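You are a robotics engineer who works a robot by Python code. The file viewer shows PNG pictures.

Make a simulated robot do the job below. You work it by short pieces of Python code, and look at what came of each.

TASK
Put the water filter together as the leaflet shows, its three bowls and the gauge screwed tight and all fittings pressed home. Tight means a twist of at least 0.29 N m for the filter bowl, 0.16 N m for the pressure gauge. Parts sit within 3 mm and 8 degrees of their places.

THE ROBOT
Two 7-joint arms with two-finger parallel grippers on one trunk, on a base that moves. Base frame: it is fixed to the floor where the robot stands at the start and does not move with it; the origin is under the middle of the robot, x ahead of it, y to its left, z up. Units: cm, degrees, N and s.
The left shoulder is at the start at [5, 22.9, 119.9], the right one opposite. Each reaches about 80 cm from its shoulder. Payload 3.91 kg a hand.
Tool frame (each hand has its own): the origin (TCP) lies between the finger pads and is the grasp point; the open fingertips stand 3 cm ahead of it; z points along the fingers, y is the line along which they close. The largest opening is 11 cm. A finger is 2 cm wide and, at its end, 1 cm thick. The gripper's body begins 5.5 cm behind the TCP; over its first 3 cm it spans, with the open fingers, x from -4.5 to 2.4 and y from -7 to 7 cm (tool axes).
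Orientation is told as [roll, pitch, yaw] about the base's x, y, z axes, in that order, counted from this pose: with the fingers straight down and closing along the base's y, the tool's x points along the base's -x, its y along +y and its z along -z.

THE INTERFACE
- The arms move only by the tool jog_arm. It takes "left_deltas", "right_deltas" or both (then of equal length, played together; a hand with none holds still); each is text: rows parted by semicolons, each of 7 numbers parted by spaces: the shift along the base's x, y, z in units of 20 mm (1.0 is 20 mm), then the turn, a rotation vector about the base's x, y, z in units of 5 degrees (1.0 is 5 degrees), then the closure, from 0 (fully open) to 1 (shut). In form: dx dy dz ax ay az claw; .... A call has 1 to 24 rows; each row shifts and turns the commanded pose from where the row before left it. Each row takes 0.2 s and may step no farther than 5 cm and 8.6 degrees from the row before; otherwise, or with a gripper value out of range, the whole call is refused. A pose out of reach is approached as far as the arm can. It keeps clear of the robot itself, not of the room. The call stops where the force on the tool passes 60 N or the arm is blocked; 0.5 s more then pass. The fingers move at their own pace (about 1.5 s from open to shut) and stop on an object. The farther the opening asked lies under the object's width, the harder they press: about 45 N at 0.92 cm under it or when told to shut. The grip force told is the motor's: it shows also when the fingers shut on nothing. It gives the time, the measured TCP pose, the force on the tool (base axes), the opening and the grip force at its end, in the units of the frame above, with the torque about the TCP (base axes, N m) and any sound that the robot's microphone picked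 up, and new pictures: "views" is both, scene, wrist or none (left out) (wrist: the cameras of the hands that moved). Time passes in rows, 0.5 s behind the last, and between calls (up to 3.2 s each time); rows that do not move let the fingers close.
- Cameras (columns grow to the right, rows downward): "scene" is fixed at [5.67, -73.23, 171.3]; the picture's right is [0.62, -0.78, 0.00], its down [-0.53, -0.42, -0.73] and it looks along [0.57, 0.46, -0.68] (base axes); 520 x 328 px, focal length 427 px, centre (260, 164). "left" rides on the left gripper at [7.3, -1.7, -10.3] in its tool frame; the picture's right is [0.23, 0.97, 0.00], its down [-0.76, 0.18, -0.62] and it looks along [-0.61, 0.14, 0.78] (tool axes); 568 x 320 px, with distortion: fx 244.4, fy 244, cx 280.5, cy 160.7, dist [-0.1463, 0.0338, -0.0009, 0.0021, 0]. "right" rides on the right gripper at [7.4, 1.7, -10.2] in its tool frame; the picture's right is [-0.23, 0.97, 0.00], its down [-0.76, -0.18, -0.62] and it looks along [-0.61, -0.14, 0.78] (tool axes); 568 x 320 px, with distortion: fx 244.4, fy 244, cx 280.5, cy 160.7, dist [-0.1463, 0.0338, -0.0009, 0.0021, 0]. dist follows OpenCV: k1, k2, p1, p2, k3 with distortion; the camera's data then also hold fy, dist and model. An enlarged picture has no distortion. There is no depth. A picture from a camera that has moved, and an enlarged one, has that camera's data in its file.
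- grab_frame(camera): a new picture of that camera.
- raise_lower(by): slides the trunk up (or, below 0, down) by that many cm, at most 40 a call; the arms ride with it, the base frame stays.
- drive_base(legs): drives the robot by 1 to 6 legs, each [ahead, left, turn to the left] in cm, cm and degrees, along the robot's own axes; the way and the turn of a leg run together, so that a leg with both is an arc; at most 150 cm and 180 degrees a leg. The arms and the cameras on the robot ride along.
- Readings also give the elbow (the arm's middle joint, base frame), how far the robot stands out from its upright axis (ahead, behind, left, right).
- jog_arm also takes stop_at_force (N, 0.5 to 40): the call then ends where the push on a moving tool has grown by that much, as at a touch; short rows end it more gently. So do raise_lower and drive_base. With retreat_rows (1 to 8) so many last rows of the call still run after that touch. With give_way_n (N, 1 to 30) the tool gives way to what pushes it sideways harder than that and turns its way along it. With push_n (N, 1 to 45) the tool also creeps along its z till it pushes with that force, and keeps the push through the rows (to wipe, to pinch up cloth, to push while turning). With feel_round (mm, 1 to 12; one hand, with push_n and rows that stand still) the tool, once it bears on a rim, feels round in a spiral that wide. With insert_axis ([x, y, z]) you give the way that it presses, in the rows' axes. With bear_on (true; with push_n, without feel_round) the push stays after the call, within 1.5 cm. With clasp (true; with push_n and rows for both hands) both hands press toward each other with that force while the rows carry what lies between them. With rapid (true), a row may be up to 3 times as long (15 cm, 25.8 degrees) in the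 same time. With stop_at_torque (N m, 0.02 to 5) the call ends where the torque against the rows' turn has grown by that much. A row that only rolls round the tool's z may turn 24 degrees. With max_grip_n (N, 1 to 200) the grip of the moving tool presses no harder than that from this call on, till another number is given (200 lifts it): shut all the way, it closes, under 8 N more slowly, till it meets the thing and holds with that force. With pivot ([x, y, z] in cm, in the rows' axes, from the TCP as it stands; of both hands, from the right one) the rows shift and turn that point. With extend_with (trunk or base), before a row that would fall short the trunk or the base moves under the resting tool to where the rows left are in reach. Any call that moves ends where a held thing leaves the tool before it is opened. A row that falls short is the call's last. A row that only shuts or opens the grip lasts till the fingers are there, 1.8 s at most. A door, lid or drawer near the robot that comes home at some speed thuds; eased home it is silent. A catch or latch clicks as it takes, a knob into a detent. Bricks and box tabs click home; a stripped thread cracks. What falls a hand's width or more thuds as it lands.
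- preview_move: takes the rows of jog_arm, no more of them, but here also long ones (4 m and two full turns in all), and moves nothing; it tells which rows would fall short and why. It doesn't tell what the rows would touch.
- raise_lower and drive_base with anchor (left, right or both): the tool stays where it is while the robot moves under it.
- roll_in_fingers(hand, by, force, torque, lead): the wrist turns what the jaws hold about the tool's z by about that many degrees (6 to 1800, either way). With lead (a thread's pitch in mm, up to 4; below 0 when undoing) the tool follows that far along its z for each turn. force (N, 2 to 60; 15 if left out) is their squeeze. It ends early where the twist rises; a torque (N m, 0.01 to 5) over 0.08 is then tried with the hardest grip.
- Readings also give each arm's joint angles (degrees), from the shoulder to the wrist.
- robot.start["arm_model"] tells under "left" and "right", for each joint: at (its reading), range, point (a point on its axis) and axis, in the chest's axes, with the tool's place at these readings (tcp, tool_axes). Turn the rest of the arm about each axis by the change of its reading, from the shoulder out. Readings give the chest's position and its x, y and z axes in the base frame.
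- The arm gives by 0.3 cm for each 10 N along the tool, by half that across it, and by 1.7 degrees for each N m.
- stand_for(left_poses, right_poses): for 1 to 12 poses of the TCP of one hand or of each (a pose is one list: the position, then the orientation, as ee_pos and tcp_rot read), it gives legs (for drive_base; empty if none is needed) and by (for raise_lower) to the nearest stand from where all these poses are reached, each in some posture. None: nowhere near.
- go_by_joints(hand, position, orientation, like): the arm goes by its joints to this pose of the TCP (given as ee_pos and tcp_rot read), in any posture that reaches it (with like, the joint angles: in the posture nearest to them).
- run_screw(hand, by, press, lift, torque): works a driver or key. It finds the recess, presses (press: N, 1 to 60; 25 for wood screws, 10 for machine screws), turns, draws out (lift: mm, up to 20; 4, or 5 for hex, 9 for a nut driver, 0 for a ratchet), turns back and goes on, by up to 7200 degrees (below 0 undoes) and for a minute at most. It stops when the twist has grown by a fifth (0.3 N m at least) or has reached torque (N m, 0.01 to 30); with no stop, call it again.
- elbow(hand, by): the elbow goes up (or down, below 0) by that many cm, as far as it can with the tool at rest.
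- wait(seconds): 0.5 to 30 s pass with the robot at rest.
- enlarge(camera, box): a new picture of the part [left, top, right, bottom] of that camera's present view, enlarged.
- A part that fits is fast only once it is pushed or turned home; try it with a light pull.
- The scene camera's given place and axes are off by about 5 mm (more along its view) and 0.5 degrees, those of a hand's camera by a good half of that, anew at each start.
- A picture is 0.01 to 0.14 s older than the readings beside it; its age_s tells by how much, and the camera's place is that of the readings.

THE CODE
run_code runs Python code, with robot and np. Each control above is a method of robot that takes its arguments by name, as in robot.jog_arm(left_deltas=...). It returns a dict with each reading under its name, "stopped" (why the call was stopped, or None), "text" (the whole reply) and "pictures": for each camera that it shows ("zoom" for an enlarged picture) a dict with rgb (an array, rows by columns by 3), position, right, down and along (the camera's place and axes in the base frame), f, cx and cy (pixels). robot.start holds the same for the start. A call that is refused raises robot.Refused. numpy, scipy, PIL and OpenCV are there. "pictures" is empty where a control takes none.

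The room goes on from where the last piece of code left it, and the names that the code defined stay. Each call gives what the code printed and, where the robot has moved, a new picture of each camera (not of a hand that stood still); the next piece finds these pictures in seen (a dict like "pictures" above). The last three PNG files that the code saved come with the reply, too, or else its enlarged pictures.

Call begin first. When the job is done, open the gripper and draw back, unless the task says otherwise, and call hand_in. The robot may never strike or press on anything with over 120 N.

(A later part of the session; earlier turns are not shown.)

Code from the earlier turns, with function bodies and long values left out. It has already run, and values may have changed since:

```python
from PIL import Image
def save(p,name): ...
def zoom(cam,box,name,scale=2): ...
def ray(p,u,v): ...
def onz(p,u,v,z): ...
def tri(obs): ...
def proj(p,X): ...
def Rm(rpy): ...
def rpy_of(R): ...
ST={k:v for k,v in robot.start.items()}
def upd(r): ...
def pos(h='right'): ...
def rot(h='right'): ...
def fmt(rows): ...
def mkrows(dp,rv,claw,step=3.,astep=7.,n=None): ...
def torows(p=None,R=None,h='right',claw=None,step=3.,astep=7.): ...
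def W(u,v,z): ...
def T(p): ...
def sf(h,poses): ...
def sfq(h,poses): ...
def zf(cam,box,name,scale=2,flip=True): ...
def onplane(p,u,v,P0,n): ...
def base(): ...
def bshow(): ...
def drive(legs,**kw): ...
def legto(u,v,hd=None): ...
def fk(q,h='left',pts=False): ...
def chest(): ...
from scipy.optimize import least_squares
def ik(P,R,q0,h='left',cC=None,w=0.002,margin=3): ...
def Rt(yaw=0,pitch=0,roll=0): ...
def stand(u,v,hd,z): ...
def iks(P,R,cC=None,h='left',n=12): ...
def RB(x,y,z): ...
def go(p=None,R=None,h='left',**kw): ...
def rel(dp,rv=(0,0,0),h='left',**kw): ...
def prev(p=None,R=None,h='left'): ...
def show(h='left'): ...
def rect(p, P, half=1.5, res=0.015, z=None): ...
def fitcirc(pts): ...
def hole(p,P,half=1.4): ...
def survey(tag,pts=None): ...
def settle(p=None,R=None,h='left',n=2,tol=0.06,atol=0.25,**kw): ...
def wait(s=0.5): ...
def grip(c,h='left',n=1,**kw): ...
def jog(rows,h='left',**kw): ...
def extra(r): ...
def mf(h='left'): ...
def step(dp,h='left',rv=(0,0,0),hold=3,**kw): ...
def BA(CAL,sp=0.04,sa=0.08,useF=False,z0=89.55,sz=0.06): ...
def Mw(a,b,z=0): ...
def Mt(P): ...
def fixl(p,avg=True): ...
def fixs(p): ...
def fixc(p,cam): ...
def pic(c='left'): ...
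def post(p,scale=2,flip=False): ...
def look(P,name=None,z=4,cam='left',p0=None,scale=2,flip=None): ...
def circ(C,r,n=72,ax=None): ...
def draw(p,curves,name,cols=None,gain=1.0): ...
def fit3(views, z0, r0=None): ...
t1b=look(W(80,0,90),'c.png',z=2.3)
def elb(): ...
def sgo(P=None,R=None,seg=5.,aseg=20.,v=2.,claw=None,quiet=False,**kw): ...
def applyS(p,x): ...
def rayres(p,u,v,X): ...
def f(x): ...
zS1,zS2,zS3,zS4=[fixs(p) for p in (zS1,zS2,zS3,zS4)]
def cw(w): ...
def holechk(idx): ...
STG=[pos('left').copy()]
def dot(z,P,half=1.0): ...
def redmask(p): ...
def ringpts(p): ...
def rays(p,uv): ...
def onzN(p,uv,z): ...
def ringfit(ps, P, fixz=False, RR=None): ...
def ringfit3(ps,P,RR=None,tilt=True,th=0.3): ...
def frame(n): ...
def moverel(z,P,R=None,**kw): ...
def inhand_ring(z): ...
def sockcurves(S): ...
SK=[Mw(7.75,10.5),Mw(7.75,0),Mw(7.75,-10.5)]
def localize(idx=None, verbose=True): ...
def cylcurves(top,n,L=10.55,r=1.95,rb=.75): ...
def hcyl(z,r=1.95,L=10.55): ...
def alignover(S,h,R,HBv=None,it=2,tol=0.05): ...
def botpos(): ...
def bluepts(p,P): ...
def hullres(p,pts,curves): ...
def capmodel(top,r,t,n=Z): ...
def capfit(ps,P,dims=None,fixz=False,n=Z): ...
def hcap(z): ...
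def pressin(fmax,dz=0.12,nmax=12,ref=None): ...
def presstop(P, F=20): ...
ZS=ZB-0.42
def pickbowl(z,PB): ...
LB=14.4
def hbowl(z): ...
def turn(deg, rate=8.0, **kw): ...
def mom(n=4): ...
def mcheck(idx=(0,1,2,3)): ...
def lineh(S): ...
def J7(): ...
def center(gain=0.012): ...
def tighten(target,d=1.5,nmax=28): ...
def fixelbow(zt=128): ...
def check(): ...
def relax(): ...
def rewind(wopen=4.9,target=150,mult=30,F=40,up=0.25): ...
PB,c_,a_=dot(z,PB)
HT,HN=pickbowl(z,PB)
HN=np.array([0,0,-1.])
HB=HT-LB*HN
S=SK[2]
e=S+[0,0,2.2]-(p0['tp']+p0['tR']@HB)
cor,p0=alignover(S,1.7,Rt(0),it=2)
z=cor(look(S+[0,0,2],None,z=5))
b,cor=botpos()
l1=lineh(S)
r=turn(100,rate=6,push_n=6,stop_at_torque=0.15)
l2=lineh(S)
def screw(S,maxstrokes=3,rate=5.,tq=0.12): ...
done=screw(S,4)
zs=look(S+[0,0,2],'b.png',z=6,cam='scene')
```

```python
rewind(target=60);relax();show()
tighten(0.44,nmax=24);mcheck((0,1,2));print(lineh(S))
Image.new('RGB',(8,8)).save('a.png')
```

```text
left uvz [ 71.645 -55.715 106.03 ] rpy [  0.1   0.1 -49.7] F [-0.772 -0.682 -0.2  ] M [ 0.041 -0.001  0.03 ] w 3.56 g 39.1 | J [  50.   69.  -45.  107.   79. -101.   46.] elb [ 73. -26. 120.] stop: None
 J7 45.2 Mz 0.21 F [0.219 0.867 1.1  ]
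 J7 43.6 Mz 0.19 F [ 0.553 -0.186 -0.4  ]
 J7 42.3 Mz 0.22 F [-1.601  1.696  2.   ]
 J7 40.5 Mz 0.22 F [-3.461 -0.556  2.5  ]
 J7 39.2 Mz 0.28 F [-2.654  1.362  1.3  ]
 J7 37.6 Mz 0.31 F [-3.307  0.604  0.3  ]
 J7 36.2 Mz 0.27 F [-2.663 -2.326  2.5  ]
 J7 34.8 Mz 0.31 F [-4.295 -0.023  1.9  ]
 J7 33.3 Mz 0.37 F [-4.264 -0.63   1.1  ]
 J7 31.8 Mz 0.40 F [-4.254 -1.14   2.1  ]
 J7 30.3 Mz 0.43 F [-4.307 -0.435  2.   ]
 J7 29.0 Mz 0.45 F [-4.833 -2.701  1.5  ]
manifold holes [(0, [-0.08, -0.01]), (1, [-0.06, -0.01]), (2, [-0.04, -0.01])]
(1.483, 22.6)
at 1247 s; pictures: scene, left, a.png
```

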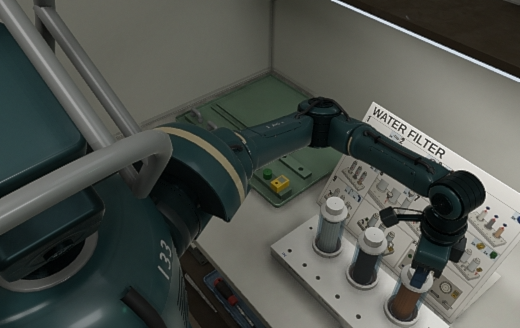

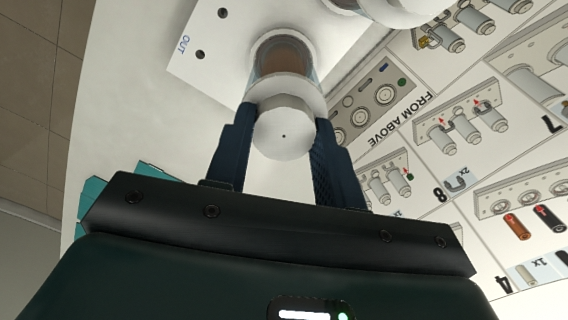

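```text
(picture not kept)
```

```python
tighten(0.47,nmax=1)
grip(cw(5.8),n=2);rel([0,0,6],step=1.0);sgo(None,Rt(0));fixelbow(127)
sgo(W(66,-50,113),Rt(0))
zL=look(W(81.5,-53,90.5),'a.png',z=6,cam='scene')
drive([legto(20,-23),[0,0,25]]);show();show('right')
```

```text
J7 27.8 Mz 0.49 F [-4.112 -0.392  1.8  ]
left uvz [ 71.706 -55.712 111.91 ] rpy [0.3 0.2 0.2] F [-0.314  0.033  0.1  ] M [ 0.013  0.034 -0.02 ] w 5.77 g 0.1 | J [  60.   69.  -45.  107.   84. -108.   97.] elb [ 73. -27. 122.] stop: None
left uvz [ 71.698 -55.724 111.91 ] rpy [0.1 0.2 0. ] F [-0.488 -0.107 -0.6  ] M [0.025 0.026 0.01 ] w 5.77 g 0.1 | J [ 85.  73. -77. 107.  91. -98.  98.] elb [ 74. -26. 127.] stop: None
left uvz [ 65.865 -49.87  112.72 ] rpy [0.  0.1 0.1] F [0.066 0.629 0.   ] M [ 0.014 -0.017 -0.04 ] w 5.77 g 0.1 | J [ 86.  82. -74. 125.  96. -99. 107.] elb [ 73. -22. 127.] stop: None
base [ 15.01 -26.8  -51.9 ] uv [ 20.415 -22.952] hd -39.5 chest [ 20.202 -22.589 126.57 ] out [40.1, 29.5, 59.8, 58.3] trunk [-48.6, 1.7]
left uvz [ 68.684 -17.612 112.82 ] rpy [-0.1  0.1 24.8] F [-0.486  0.815 -0.4  ] M [-0.027 -0.016  0.02 ] w 5.77 g 0.0 | J [ 86.  82. -74. 125.  96. -99. 107.] elb [ 63.  11. 126.] stop: None
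right uvz [ 25.592 -63.076 121.64 ] rpy [ -0.2   0.  -39.6] F [-0.424 -0.4   -0.2  ] M [-0.011  0.049 -0.02 ] w 10.98 g 0.2 | J [ 147.   71. -121.  131.  -62.   98. -123.] elb [ -3. -70. 136.] stop: None
at 1260 s; pictures: scene, right, left, a.png
```

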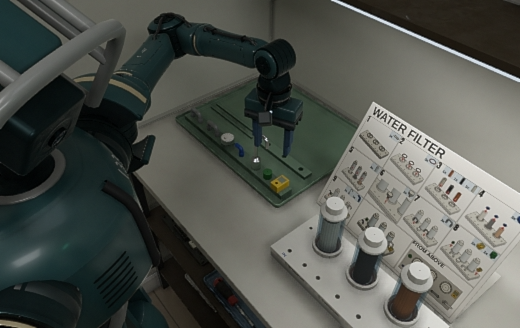

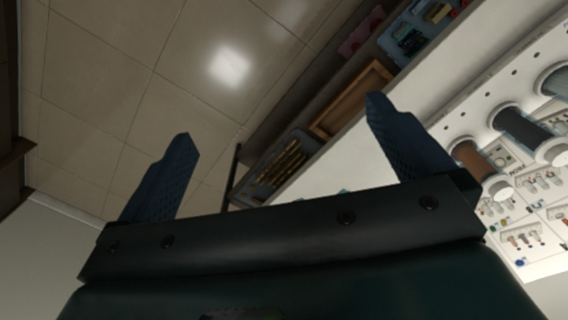

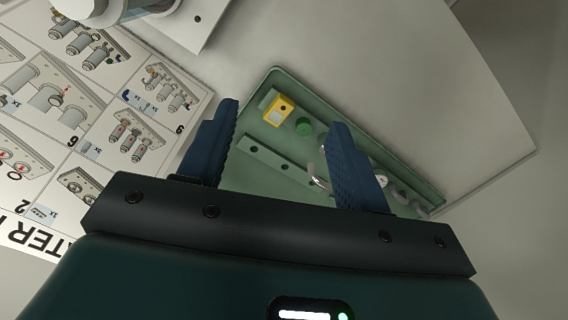

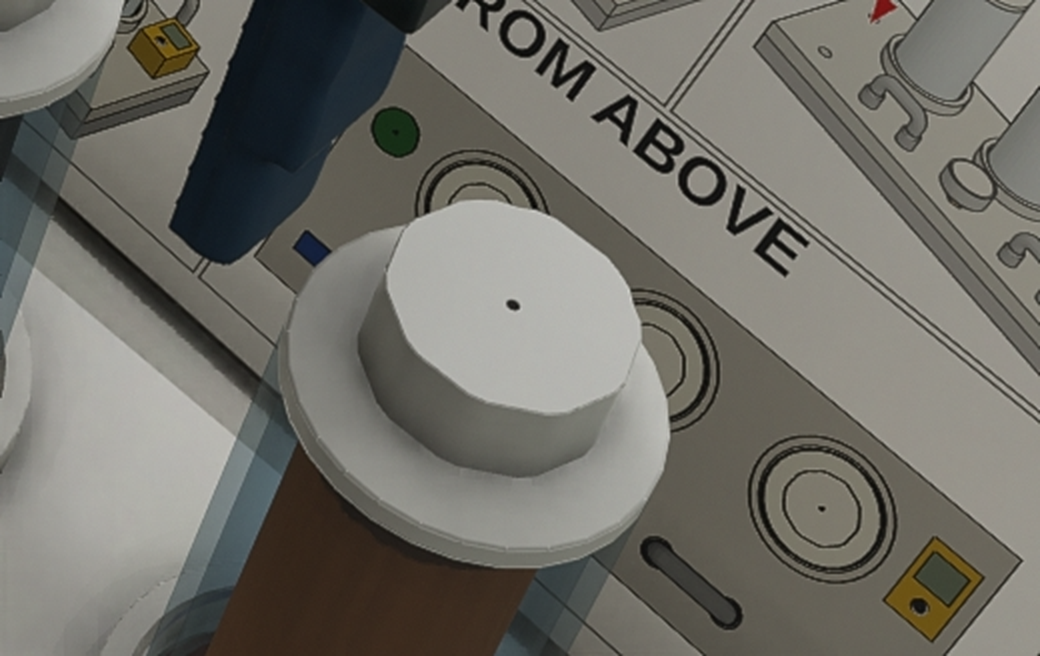

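```python
sgo(W(69,-5,109),Rt(0),claw=cw(8));sgo(W(71,12,105),Rt(0));sgo(W(72,14,100),Rt(0,-8));wait()
g1=look(W(76,8,90),'a.png',z=3);u1=look(W(76,21,90),'b.png',z=2.6)
gs=look(W(76,10,89.5),'c.png',z=6,cam='scene')
```

```text
left uvz [ 68.962  -5.182 108.91 ] rpy [-0.1 -0.1 -0.3] F [-0.021  0.098  0.   ] M [-0.012  0.008  0.02 ] w 7.95 g 0.0 | J [ 80. 108. -79. 128.  93. -89.  60.] elb [ 52.  20. 128.] stop: None
left uvz [ 71.088  12.108 104.97 ] rpy [0.1 0.4 0.2] F [-0.021  0.098  0.4  ] M [-0.029 -0.006 -0.01 ] w 7.95 g 0.1 | J [ 79. 125. -90. 110.  93. -80.  25.] elb [ 43.  23. 130.] stop: None
left uvz [71.858 13.823 99.92 ] rpy [ 0.1 -8.3 -0.1] F [-0.076 -0.119  0.6  ] M [ 0.009  0.053 -0.01 ] w 7.95 g 0.1 | J [  82.  127. -102.  110.   85.  -64.   23.] elb [ 42.  23. 129.] stop: None
at 1269 s; pictures: scene, left, a.png, b.png, c.png
```

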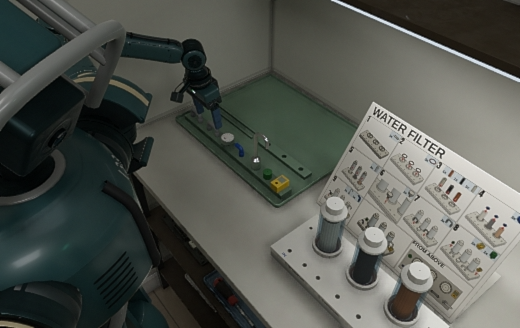

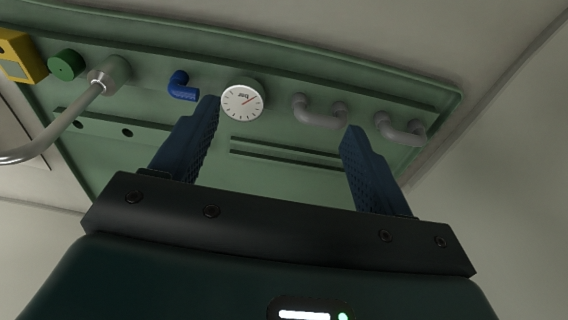

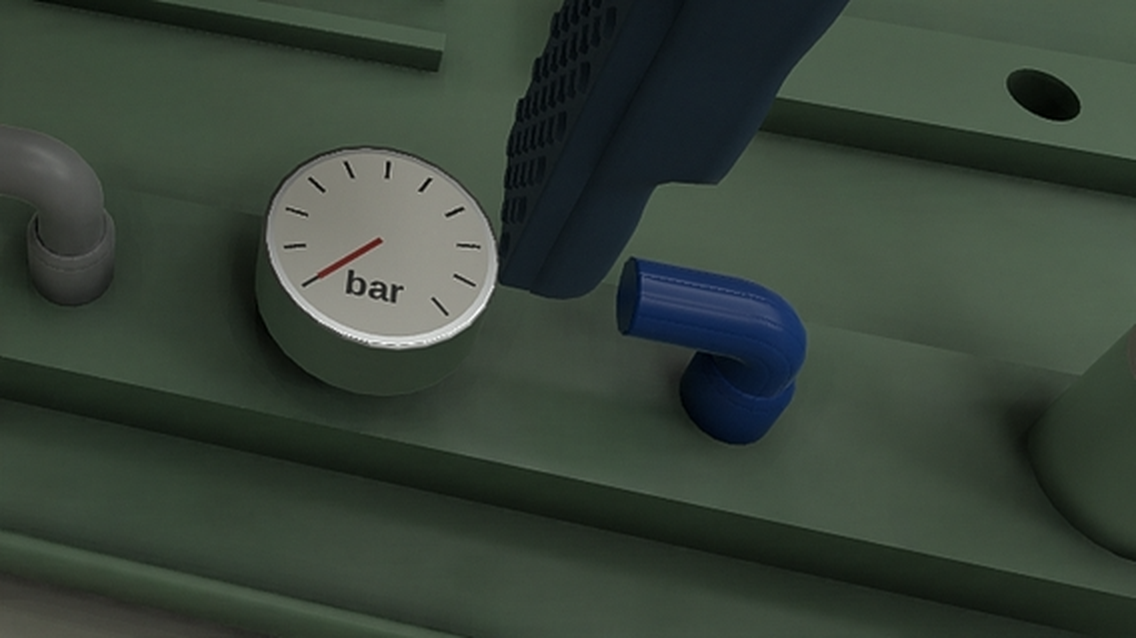

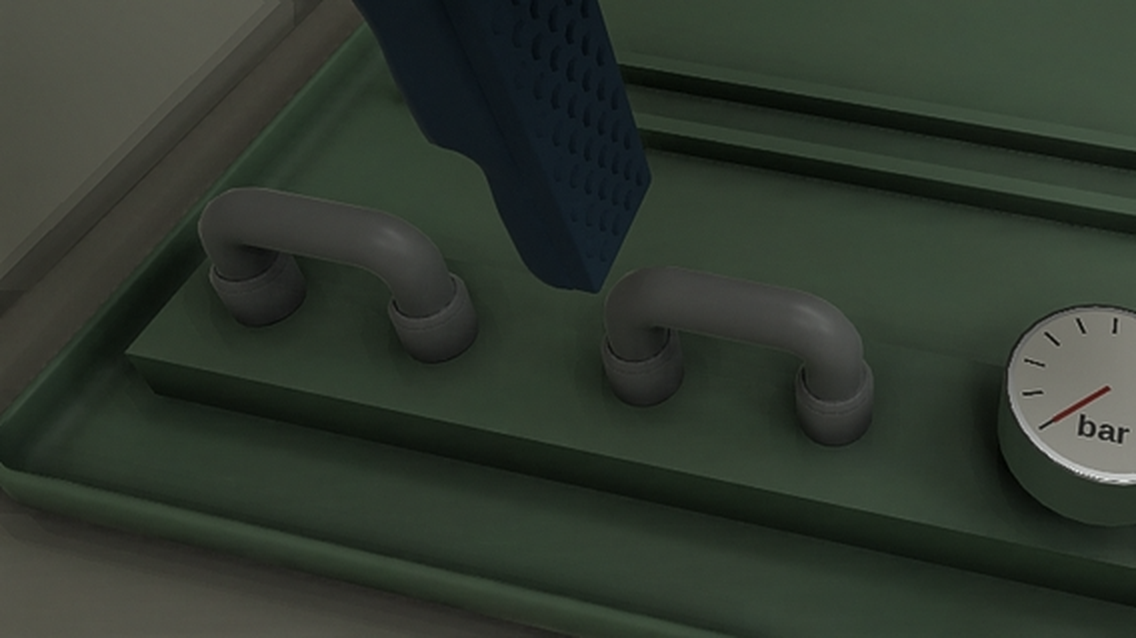

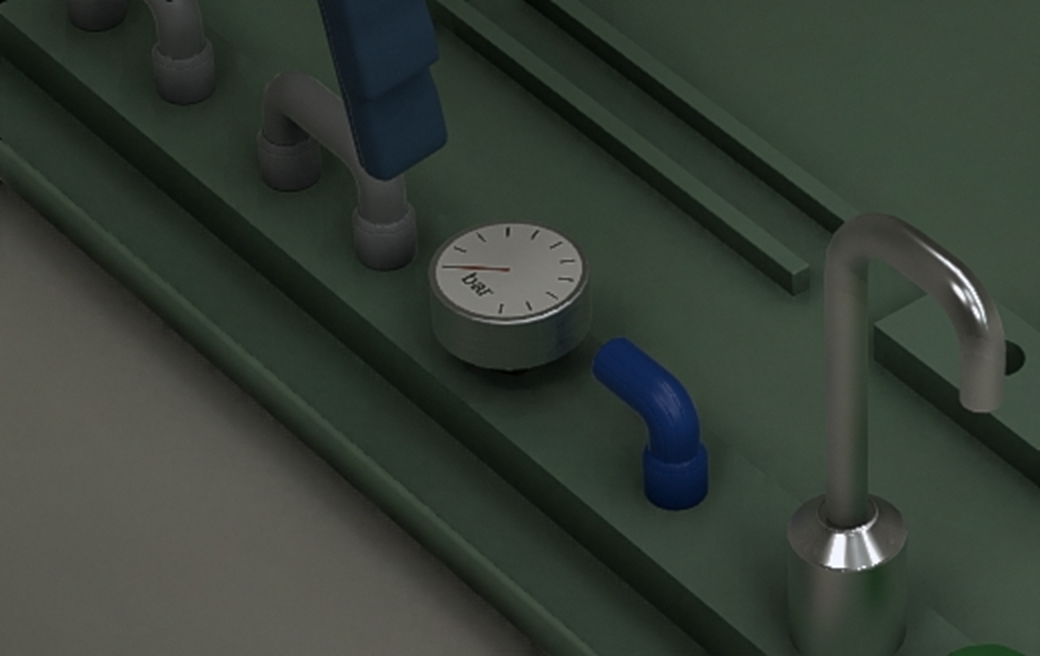

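```python
GT,e=tri([(g1,380,240.5),(gs,508.5,268.5),(t1b,256,312)]);print('gauge top',T(GT),e)
print('r',np.linalg.norm(onz(g1,263,235,GT[2])-onz(g1,500,258,GT[2]))/2)
n_=g1['position']-GT;n_[2]=0;n_/=np.linalg.norm(n_);print('head bottom',T(onplane(g1,385,394,GT+2.0*n_,n_)))
X,e=tri([(u1,127,353),(zS1,157,100)]);print('strip corner',T(X),e);ZST=X[2]
for nm,p_,uv in [('U1a',u1,(260,324)),('U1b',u1,(436,361)),('U2a',u1,(644,405)),('U2b',u1,(835,444)),('elbow',g1,(737,443))]:
    X=onz(p_,*uv,87.9);d=X-p_['position'];d[2]=0;print(nm,T(X+0.75*d/np.linalg.norm(d)))
X,e=tri([(g1,629,297),(gs,607,358)]);print('elbow tip',T(X),e)
```

```text
gauge top [76.079 10.66  90.847] [0.21, 0.11, 0.1]
r 1.9666238789726582
head bottom [74.013 10.125 89.233]
strip corner [73.252 30.278 88.98 ] [0.08, 0.08]
U1a [75.504 29.618 87.9  ]
U1b [75.615 25.318 87.9  ]
U2a [75.752 20.405 87.9  ]
U2b [75.897 16.037 87.9  ]
elbow [75.893  3.552 87.9  ]
elbow tip [75.946  6.514 90.748] [0.13, 0.13]
at 1269 s; pictures: none, as the robot has not moved
```

```python
import inspect
show();print(T(GT))
z1=look(GT,'a.png',z=2.5)
p=pic('scene');Image.fromarray(p['rgb']).resize((1040,656),Image.LANCZOS).save('b.png')
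z2=look(GT,'c.png',z=5,cam='scene')
```

```text
left uvz [71.864 13.794 99.96 ] rpy [ 0.1 -8.3 -0.1] F [-0.748  0.143  0.   ] M [ 0.006 -0.029  0.02 ] w 7.95 g 0.1 | J [  82.  127. -102.  110.   85.  -64.   23.] elb [ 42.  23. 129.] stop: None
[76.079 10.66  90.847]
at 1269 s; pictures: a.png, b.png, c.png
```

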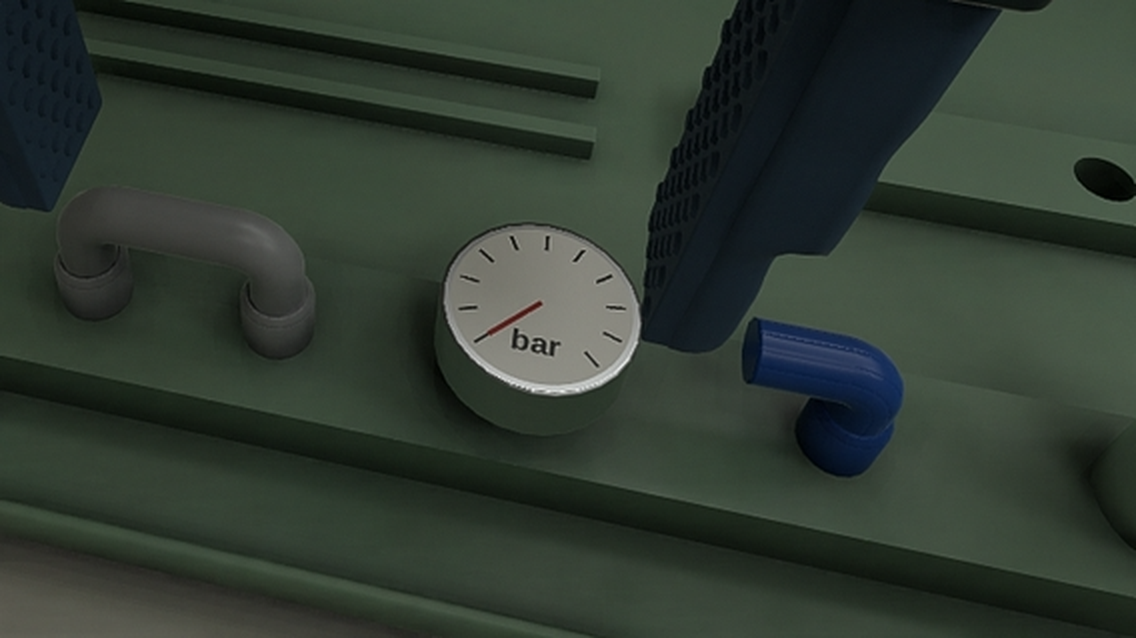

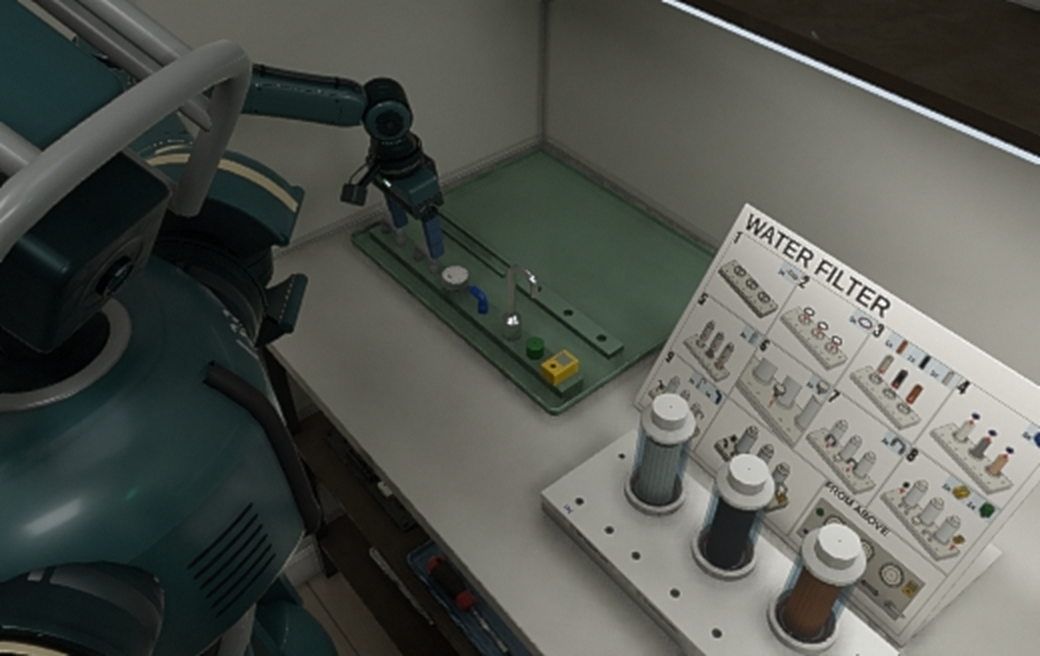

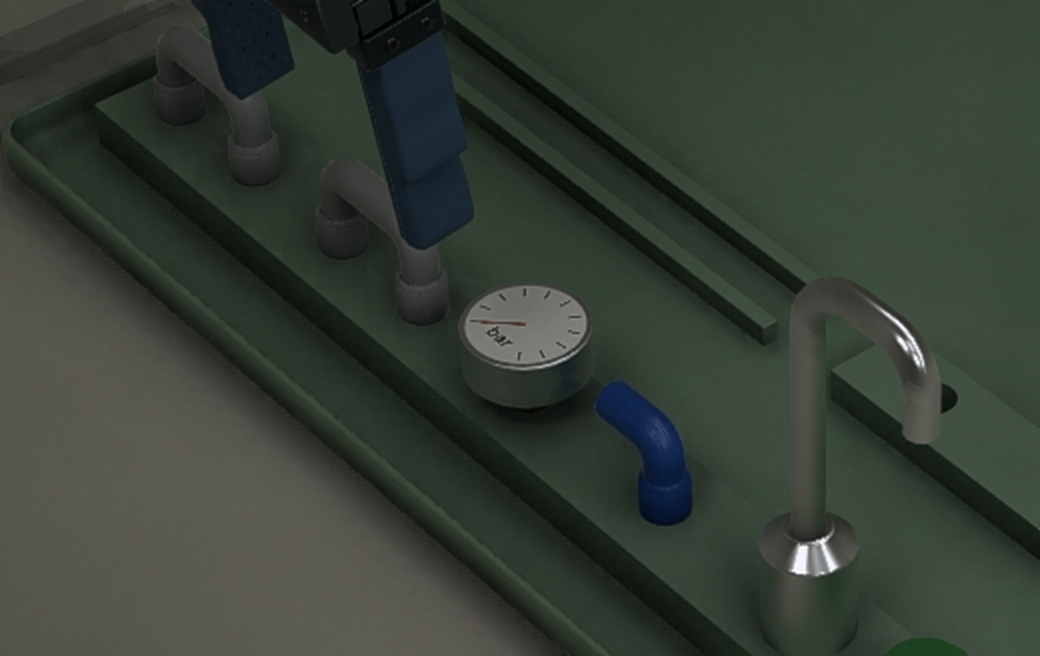

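```python
import cv2
def dialfit(p,P,thr=None):
    g=p['rgb'].astype(float);l=g.mean(2);u,v=proj(p,P)[0]
    s=abs(proj(p,P+p['right']*1.0)[0][0]-u)
    ref=np.percentile(l[int(v-s*.6):int(v+s*.6),int(u-s*.6):int(u+s*.6)],70)
    m=(abs(l-ref)<0.17*ref).astype(np.uint8)
    m=cv2.morphologyEx(m,cv2.MORPH_OPEN,np.ones((3,3),np.uint8))
    n,lab=cv2.connectedComponents(m);w=lab[int(v-s*.6):int(v+s*.6),int(u-s*.6):int(u+s*.6)].ravel();k=np.bincount(w[w>0]).argmax()
    c=max(cv2.findContours((lab==k).astype(np.uint8),cv2.RETR_EXTERNAL,cv2.CHAIN_APPROX_NONE)[0],key=len)[:,0,:].astype(float)
    return c
c1=dialfit(z1,GT);c2=dialfit(z2,GT)
def res(x):
    out=[]
    for p,c in((z1,c1),(z2,c2)):
        Q=np.array([onz(p,a,b,x[2]) for a,b in c[::6]])
        out+=list(np.linalg.norm(Q[:,:2]-x[:2],axis=1)-x[3])
    return out
s=least_squares(res,np.r_[GT,1.85],loss='soft_l1',f_scale=0.02);print(T(s.x[:3]),s.x[3],np.std(s.fun))
for p,c in((z1,c1),(z2,c2)):
    for zz in (90.5,90.85,91.2):
        Q=np.array([onz(p,a,b,zz) for a,b in c[::4]])
        ss=least_squares(lambda x:np.linalg.norm(Q[:,:2]-x[:2],axis=1)-x[2],np.r_[GT[:2],1.85],loss='soft_l1',f_scale=0.02);print(zz,T(np.r_[ss.x[:2],zz]),ss.x[2])
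G0=s.x[:3]
draw(z1,[circ(G0,2.0),circ(G0-[0,0,1.6],2.0)],'a.png',gain=1.5);draw(z2,[circ(G0,2.0),circ(G0-[0,0,1.6],2.0)],'b.png',gain=1.5)
```

```text
[75.813 10.615 90.988] 1.7851171315475036 0.14155370995474925
90.5 [76.13 10.58 90.5 ] 1.8298859894357358
90.85 [75.884 10.607 90.85 ] 1.7958836882597318
91.2 [75.639 10.634 91.2  ] 1.7618810769722248
90.5 [76.406 11.073 90.5  ] 1.771847605266232
90.85 [76.17 10.72 90.85] 1.7641631771354267
91.2 [75.934 10.366 91.2  ] 1.7564787686229897
at 1269 s; pictures: a.png, b.png
```

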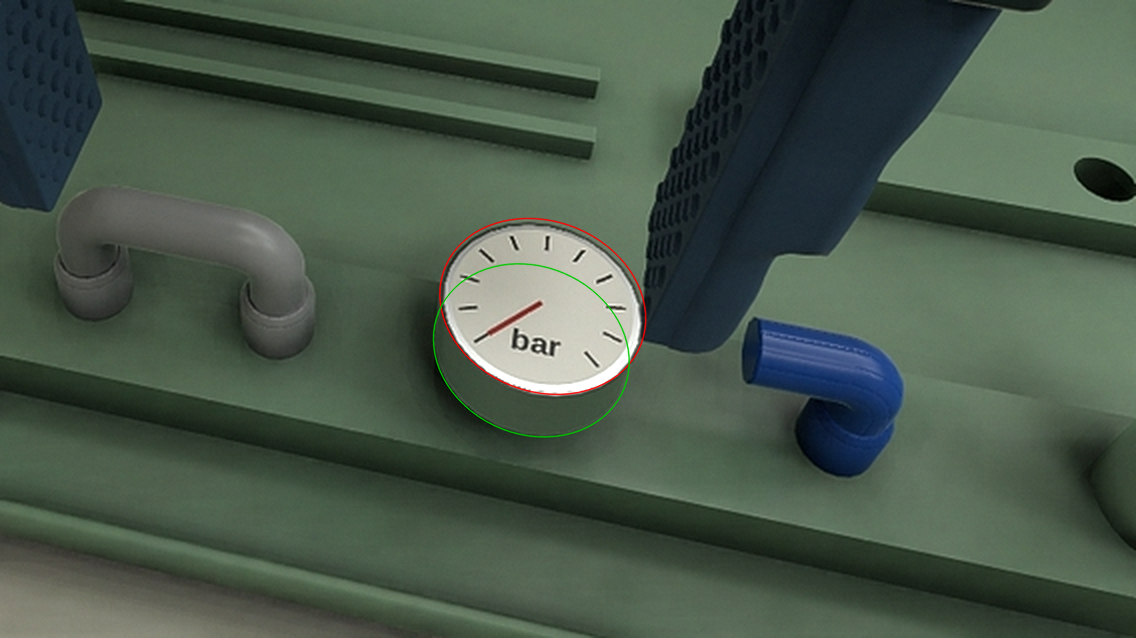

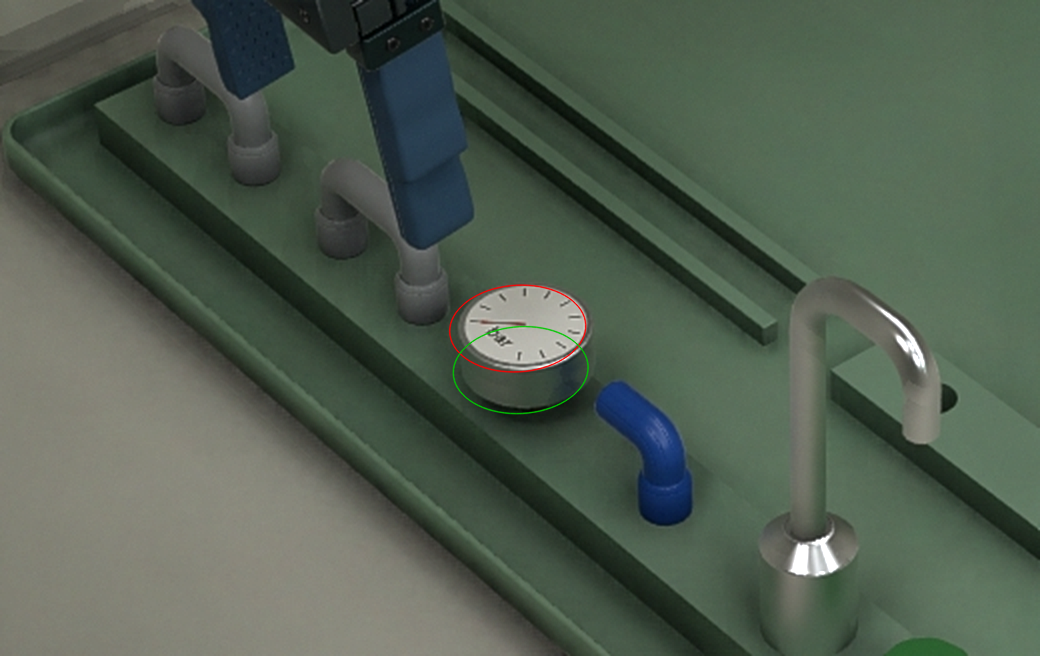

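```python
G0=W(75.9,10.61,90.95)
Rg=Rt(-45,-25)
Pg=G0-[0,0,0.8]-Rg@np.array([0,0,2.0])
print(T(Pg))
sgo(Pg+[0,0,4.5],Rg,claw=cw(5.4));wait()
z3=look(G0,'a.png',z=3)
c3=dialfit(z3,G0)
for zz in (90.5,90.85,91.2):
    Q=np.array([onz(z3,a,b,zz) for a,b in c3[::4]])
    ss=least_squares(lambda x:np.linalg.norm(Q[:,:2]-x[:2],axis=1)-x[2],np.r_[GT[:2],1.85],loss='soft_l1',f_scale=0.02);print(zz,T(np.r_[ss.x[:2],zz]),ss.x[2])
draw(z3,[circ(G0,2.0),circ(G0-[0,0,1.6],2.0)],'a.png',gain=1.5)
z4=look(G0+[0,0,3],'b.png',z=4,cam='scene')
```

```text
[75.302 11.208 91.963]
left uvz [75.49  11.601 96.52 ] rpy [ -0.2 -24.9 -45. ] F [0.51 0.01 0.3 ] M [-0.022  0.005 -0.02 ] w 5.37 g 0.1 | J [  96.  127. -115.  100.   98.  -50.  -38.] elb [ 42.  22. 124.] stop: None
90.5 [76.386 10.59  90.5  ] 1.8647209049067137
90.85 [76.097 10.809 90.85 ] 1.8118388938121515
91.2 [75.808 11.027 91.2  ] 1.7589559316926593
at 1273 s; pictures: scene, left, a.png, b.png
```

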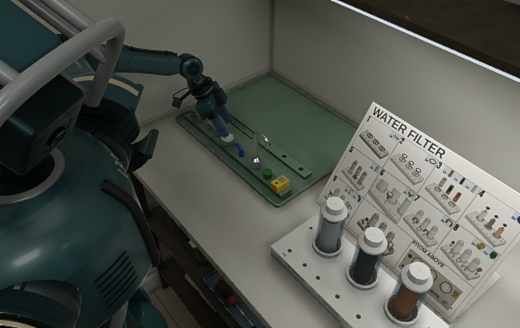

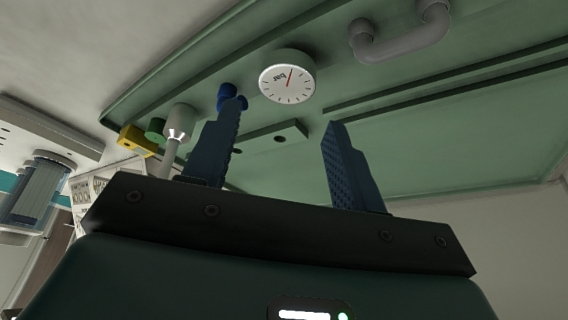

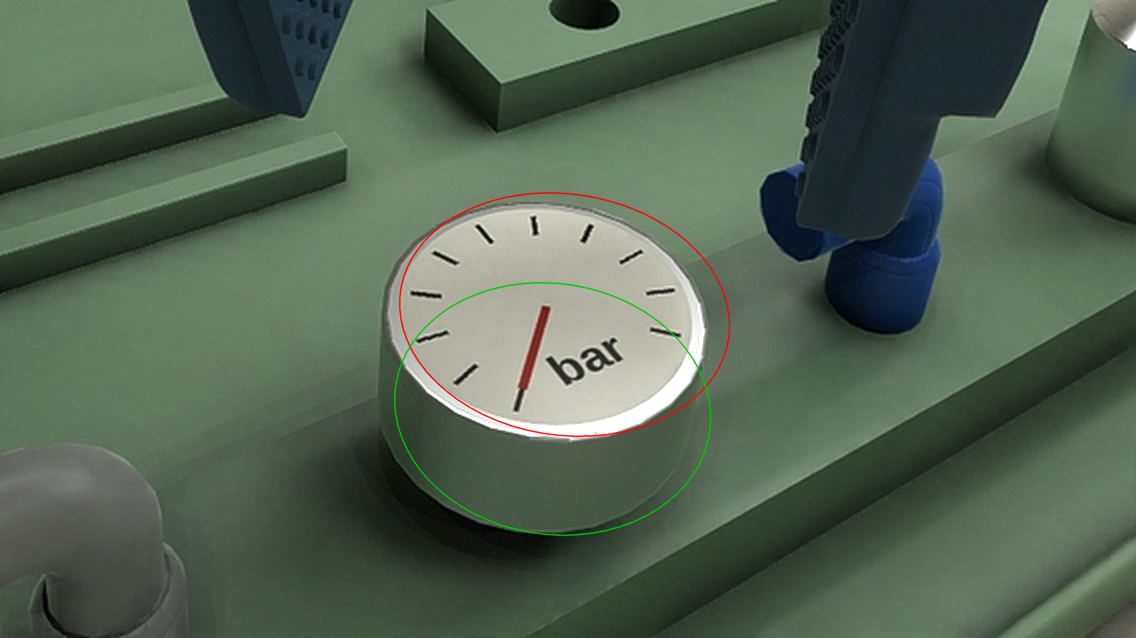

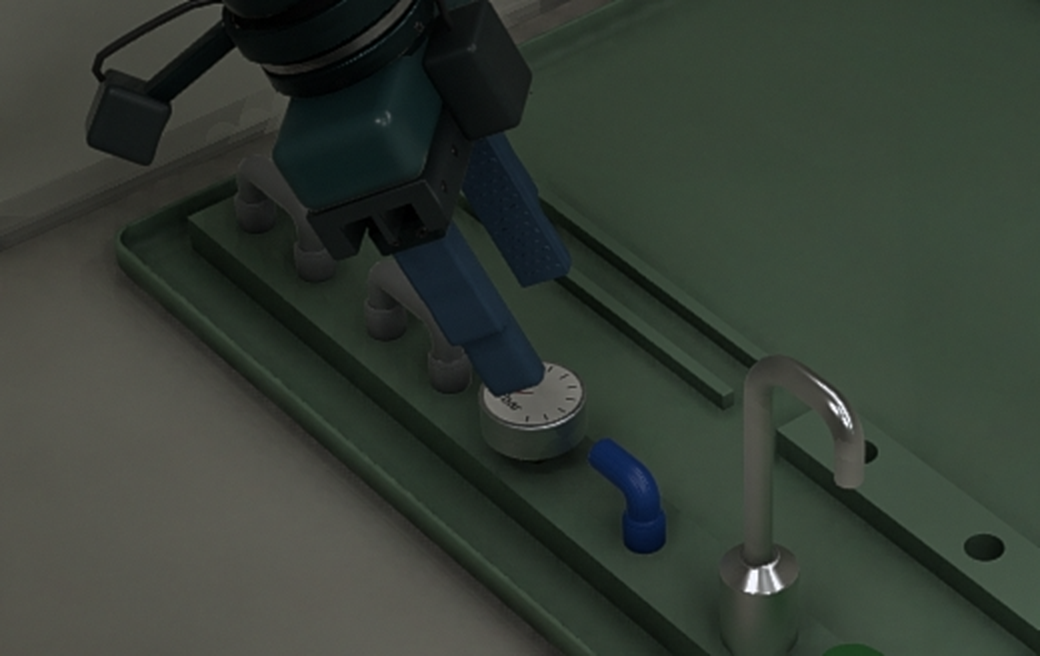

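```python
def dial(p,P,r=1.8):
    c=dialfit(p,P)
    def res(x):
        Q=np.array([onz(p,a,b,x[2]) for a,b in c[::5]])
        return np.linalg.norm(Q[:,:2]-x[:2],axis=1)-r
    s=least_squares(res,P,loss='cauchy',f_scale=0.02);return s.x
G1=dial(z3,G0);print(T(G1))
Pg=G1-[0,0,0.8]-Rg@np.array([0,0,2.0])
moverel(z3,Pg+[0,0,2.6],Rg,n=4);wait();show()
z3=look(G1,'a.png',z=2.5);G2=dial(z3,G1);print(T(G2),'tool',z3['tR'].T@(G2-z3['tp']),'want',Rg.T@(G1-Pg-[0,0,2.6]))
draw(z3,[circ(G2,2.0),circ(G2-[0,0,1.6],2.0)],'a.png',gain=1.5)
z4=look(G0+[0,0,2],'b.png',z=5,cam='scene')
```

```text
[76.022 10.851 90.929]
left uvz [75.305 11.325 94.56 ] rpy [ -0.1 -24.9 -45.1] F [ 0.   0.  -0.1] M [0.013 0.034 0.02 ] w 5.37 g 0.0 | J [  97.  126. -119.   99.   98.  -47.  -39.] elb [ 42.  23. 123.] stop: None
[75.781 10.847 90.99 ] tool [0.853 0.012 3.526] want [ 0.761 -0.     3.631]
at 1275 s; pictures: scene, left, a.png, b.png
```

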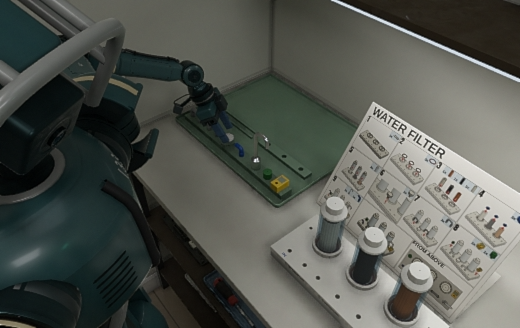

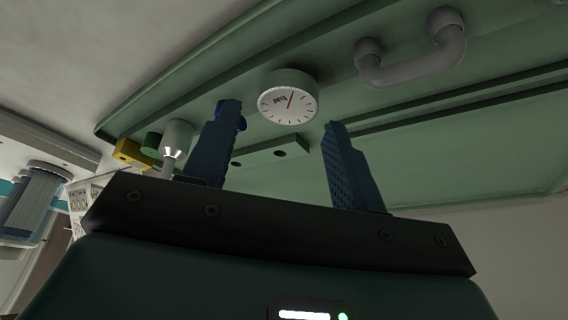

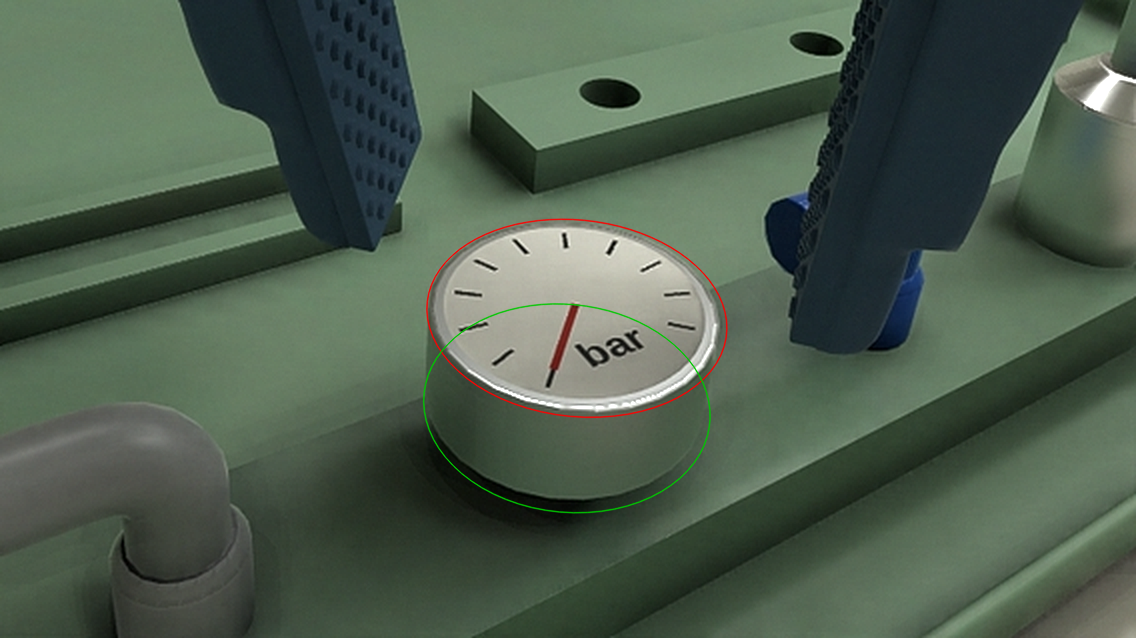

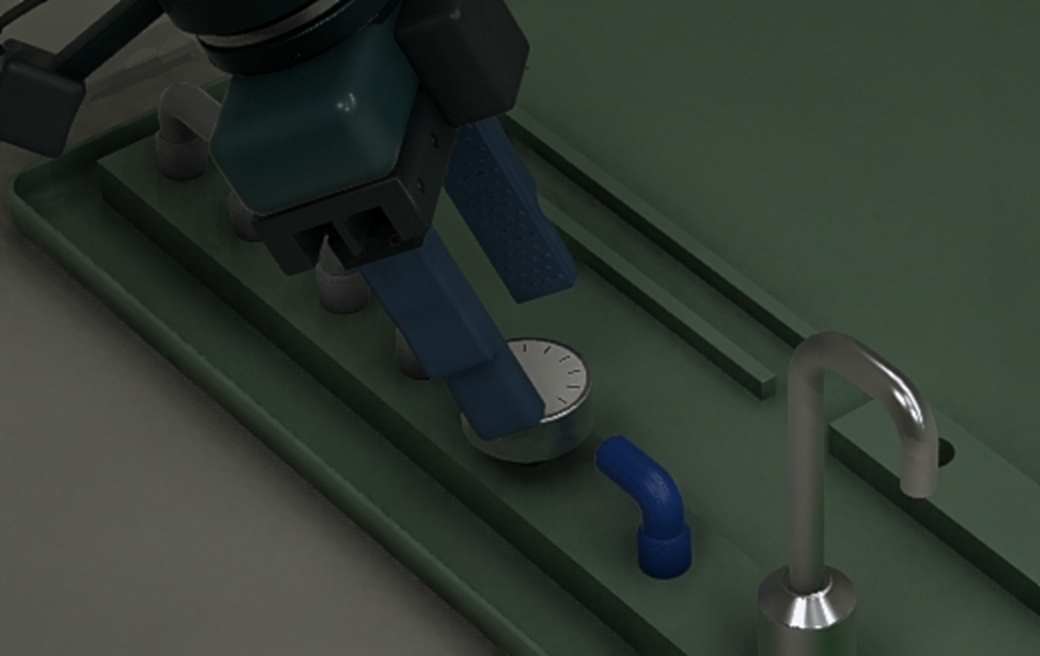

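```python
Pg=G2-[0,0,0.7]-Rg@np.array([0,0,2.0])
print(T(Pg-z3['tp']))
rel(Pg-z3['tp'],n=6,stop_at_force=4);show()
z3=look(G2,'a.png',z=2.5);G3=dial(z3,G2);print('tool',z3['tR'].T@(G3-z3['tp']),'want',Rg.T@(G2-Pg))
grip(1.0,n=2,max_grip_n=25);show()
z5=look(G2,'b.png',z=2.5);G4=dial(z5,G2);print('tool',z5['tR'].T@(G4-z5['tp']))
```

```text
[-0.092  0.097 -2.445]
left uvz [75.243 11.465 92.14 ] rpy [ -0.1 -24.9 -45.1] F [-0.172  0.781 -0.8  ] M [-0.025 -0.026 -0.02 ] w 5.37 g 0.1 | J [  99.  125. -125.   97.   99.  -43.  -40.] elb [ 43.  22. 123.] stop: None
tool [-0.665  0.159  1.839] want [-0.296 -0.     1.366]
left uvz [75.278 11.493 92.16 ] rpy [ -0.1 -25.  -44.9] F [-0.467 -0.205 -0.4  ] M [-0.009  0.039 -0.03 ] w 3.87 g 27.2 | J [  99.  125. -125.   97.   99.  -43.  -40.] elb [ 43.  22. 123.] stop: None
tool [-0.655  0.036  1.843]
at 1278 s; pictures: scene, left, a.png, b.png
```

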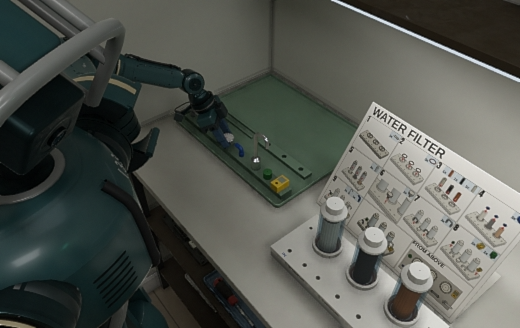

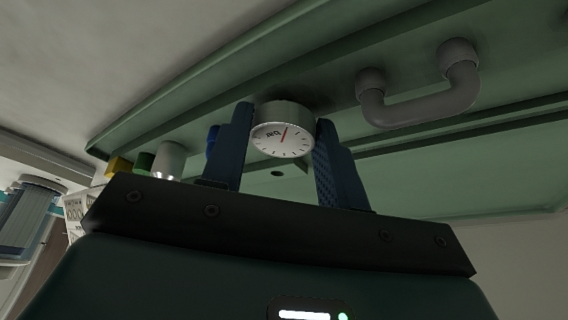

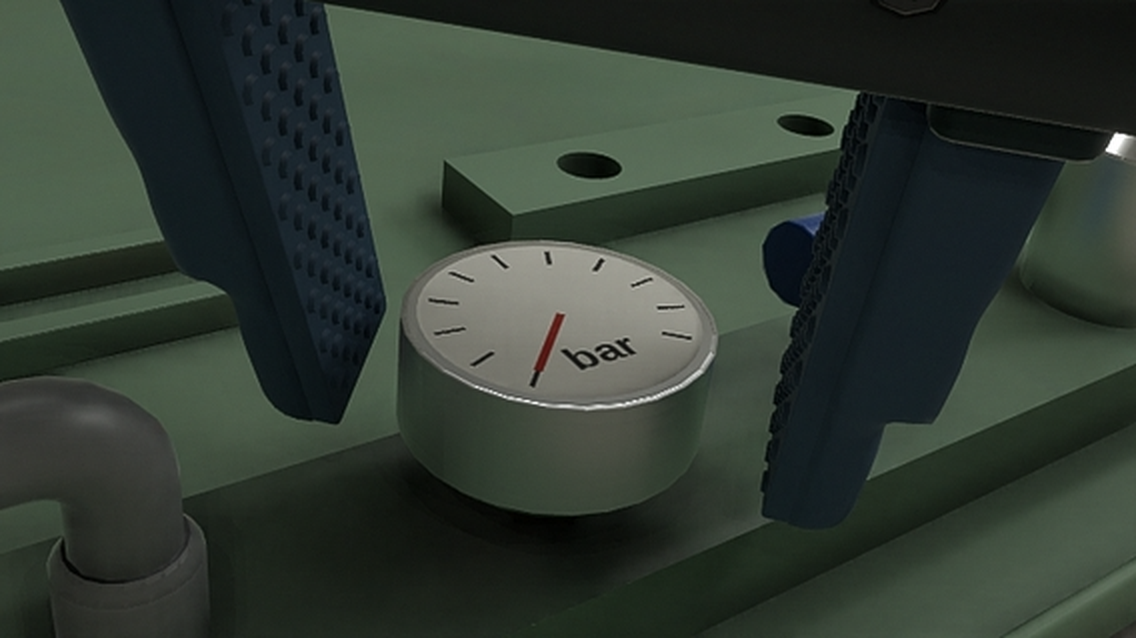

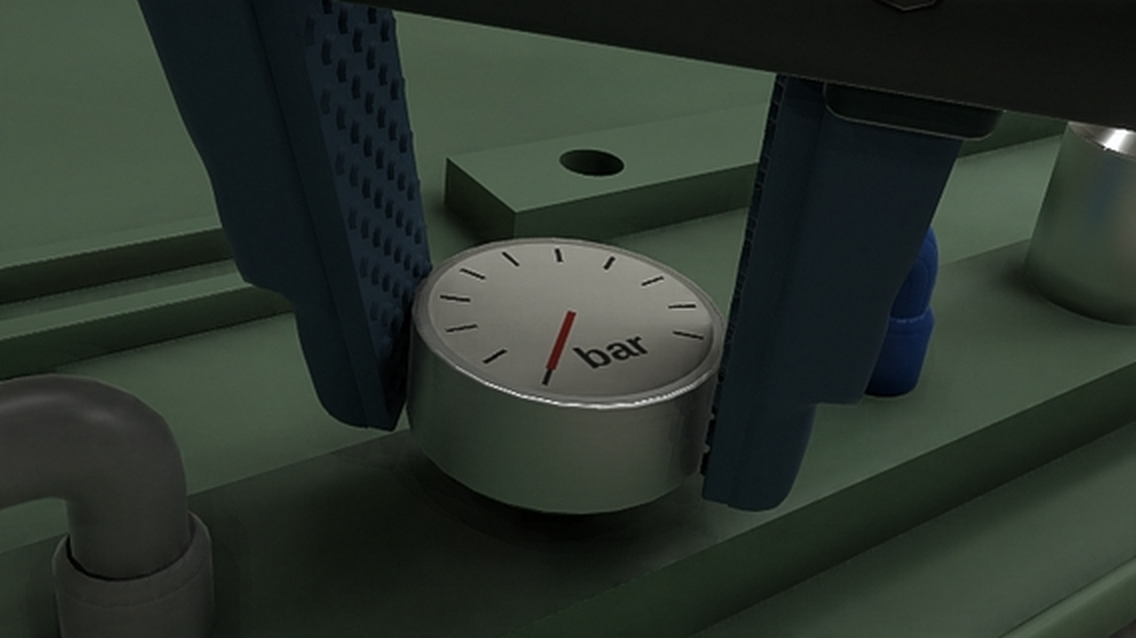

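```python
rel([0,0,1.0],n=5,stop_at_force=10);show()
rel([0,0,4.0],n=5);wait();show()
Gh=pos('left')+rot('left')@np.array([-0.3,0,1.37])
z5=look(Gh-[0,0,1.5],'a.png',z=2.5)
z6=look(Gh-[0,0,2],'b.png',z=6,cam='scene')
Hs=W(75.9,10.75,87.8)
z7=look(Hs,'c.png',z=4)
```

```text
left uvz [75.312 11.48  93.16 ] rpy [  0.  -24.8 -44.9] F [-1.387  0.719 -0.3  ] M [0.033 0.038 0.02 ] w 3.87 g 26.1 | J [  98.  125. -122.   98.   99.  -44.  -40.] elb [ 43.  22. 123.] stop: None
left uvz [75.313 11.429 97.03 ] rpy [  0.  -24.9 -44.9] F [ 0.562 -0.695 -0.5  ] M [ 0.012 -0.008 -0.02 ] w 3.87 g 25.7 | J [  96.  128. -115.  101.   98.  -50.  -38.] elb [ 42.  23. 124.] stop: None
at 1281 s; pictures: scene, left, a.png, b.png, c.png
```

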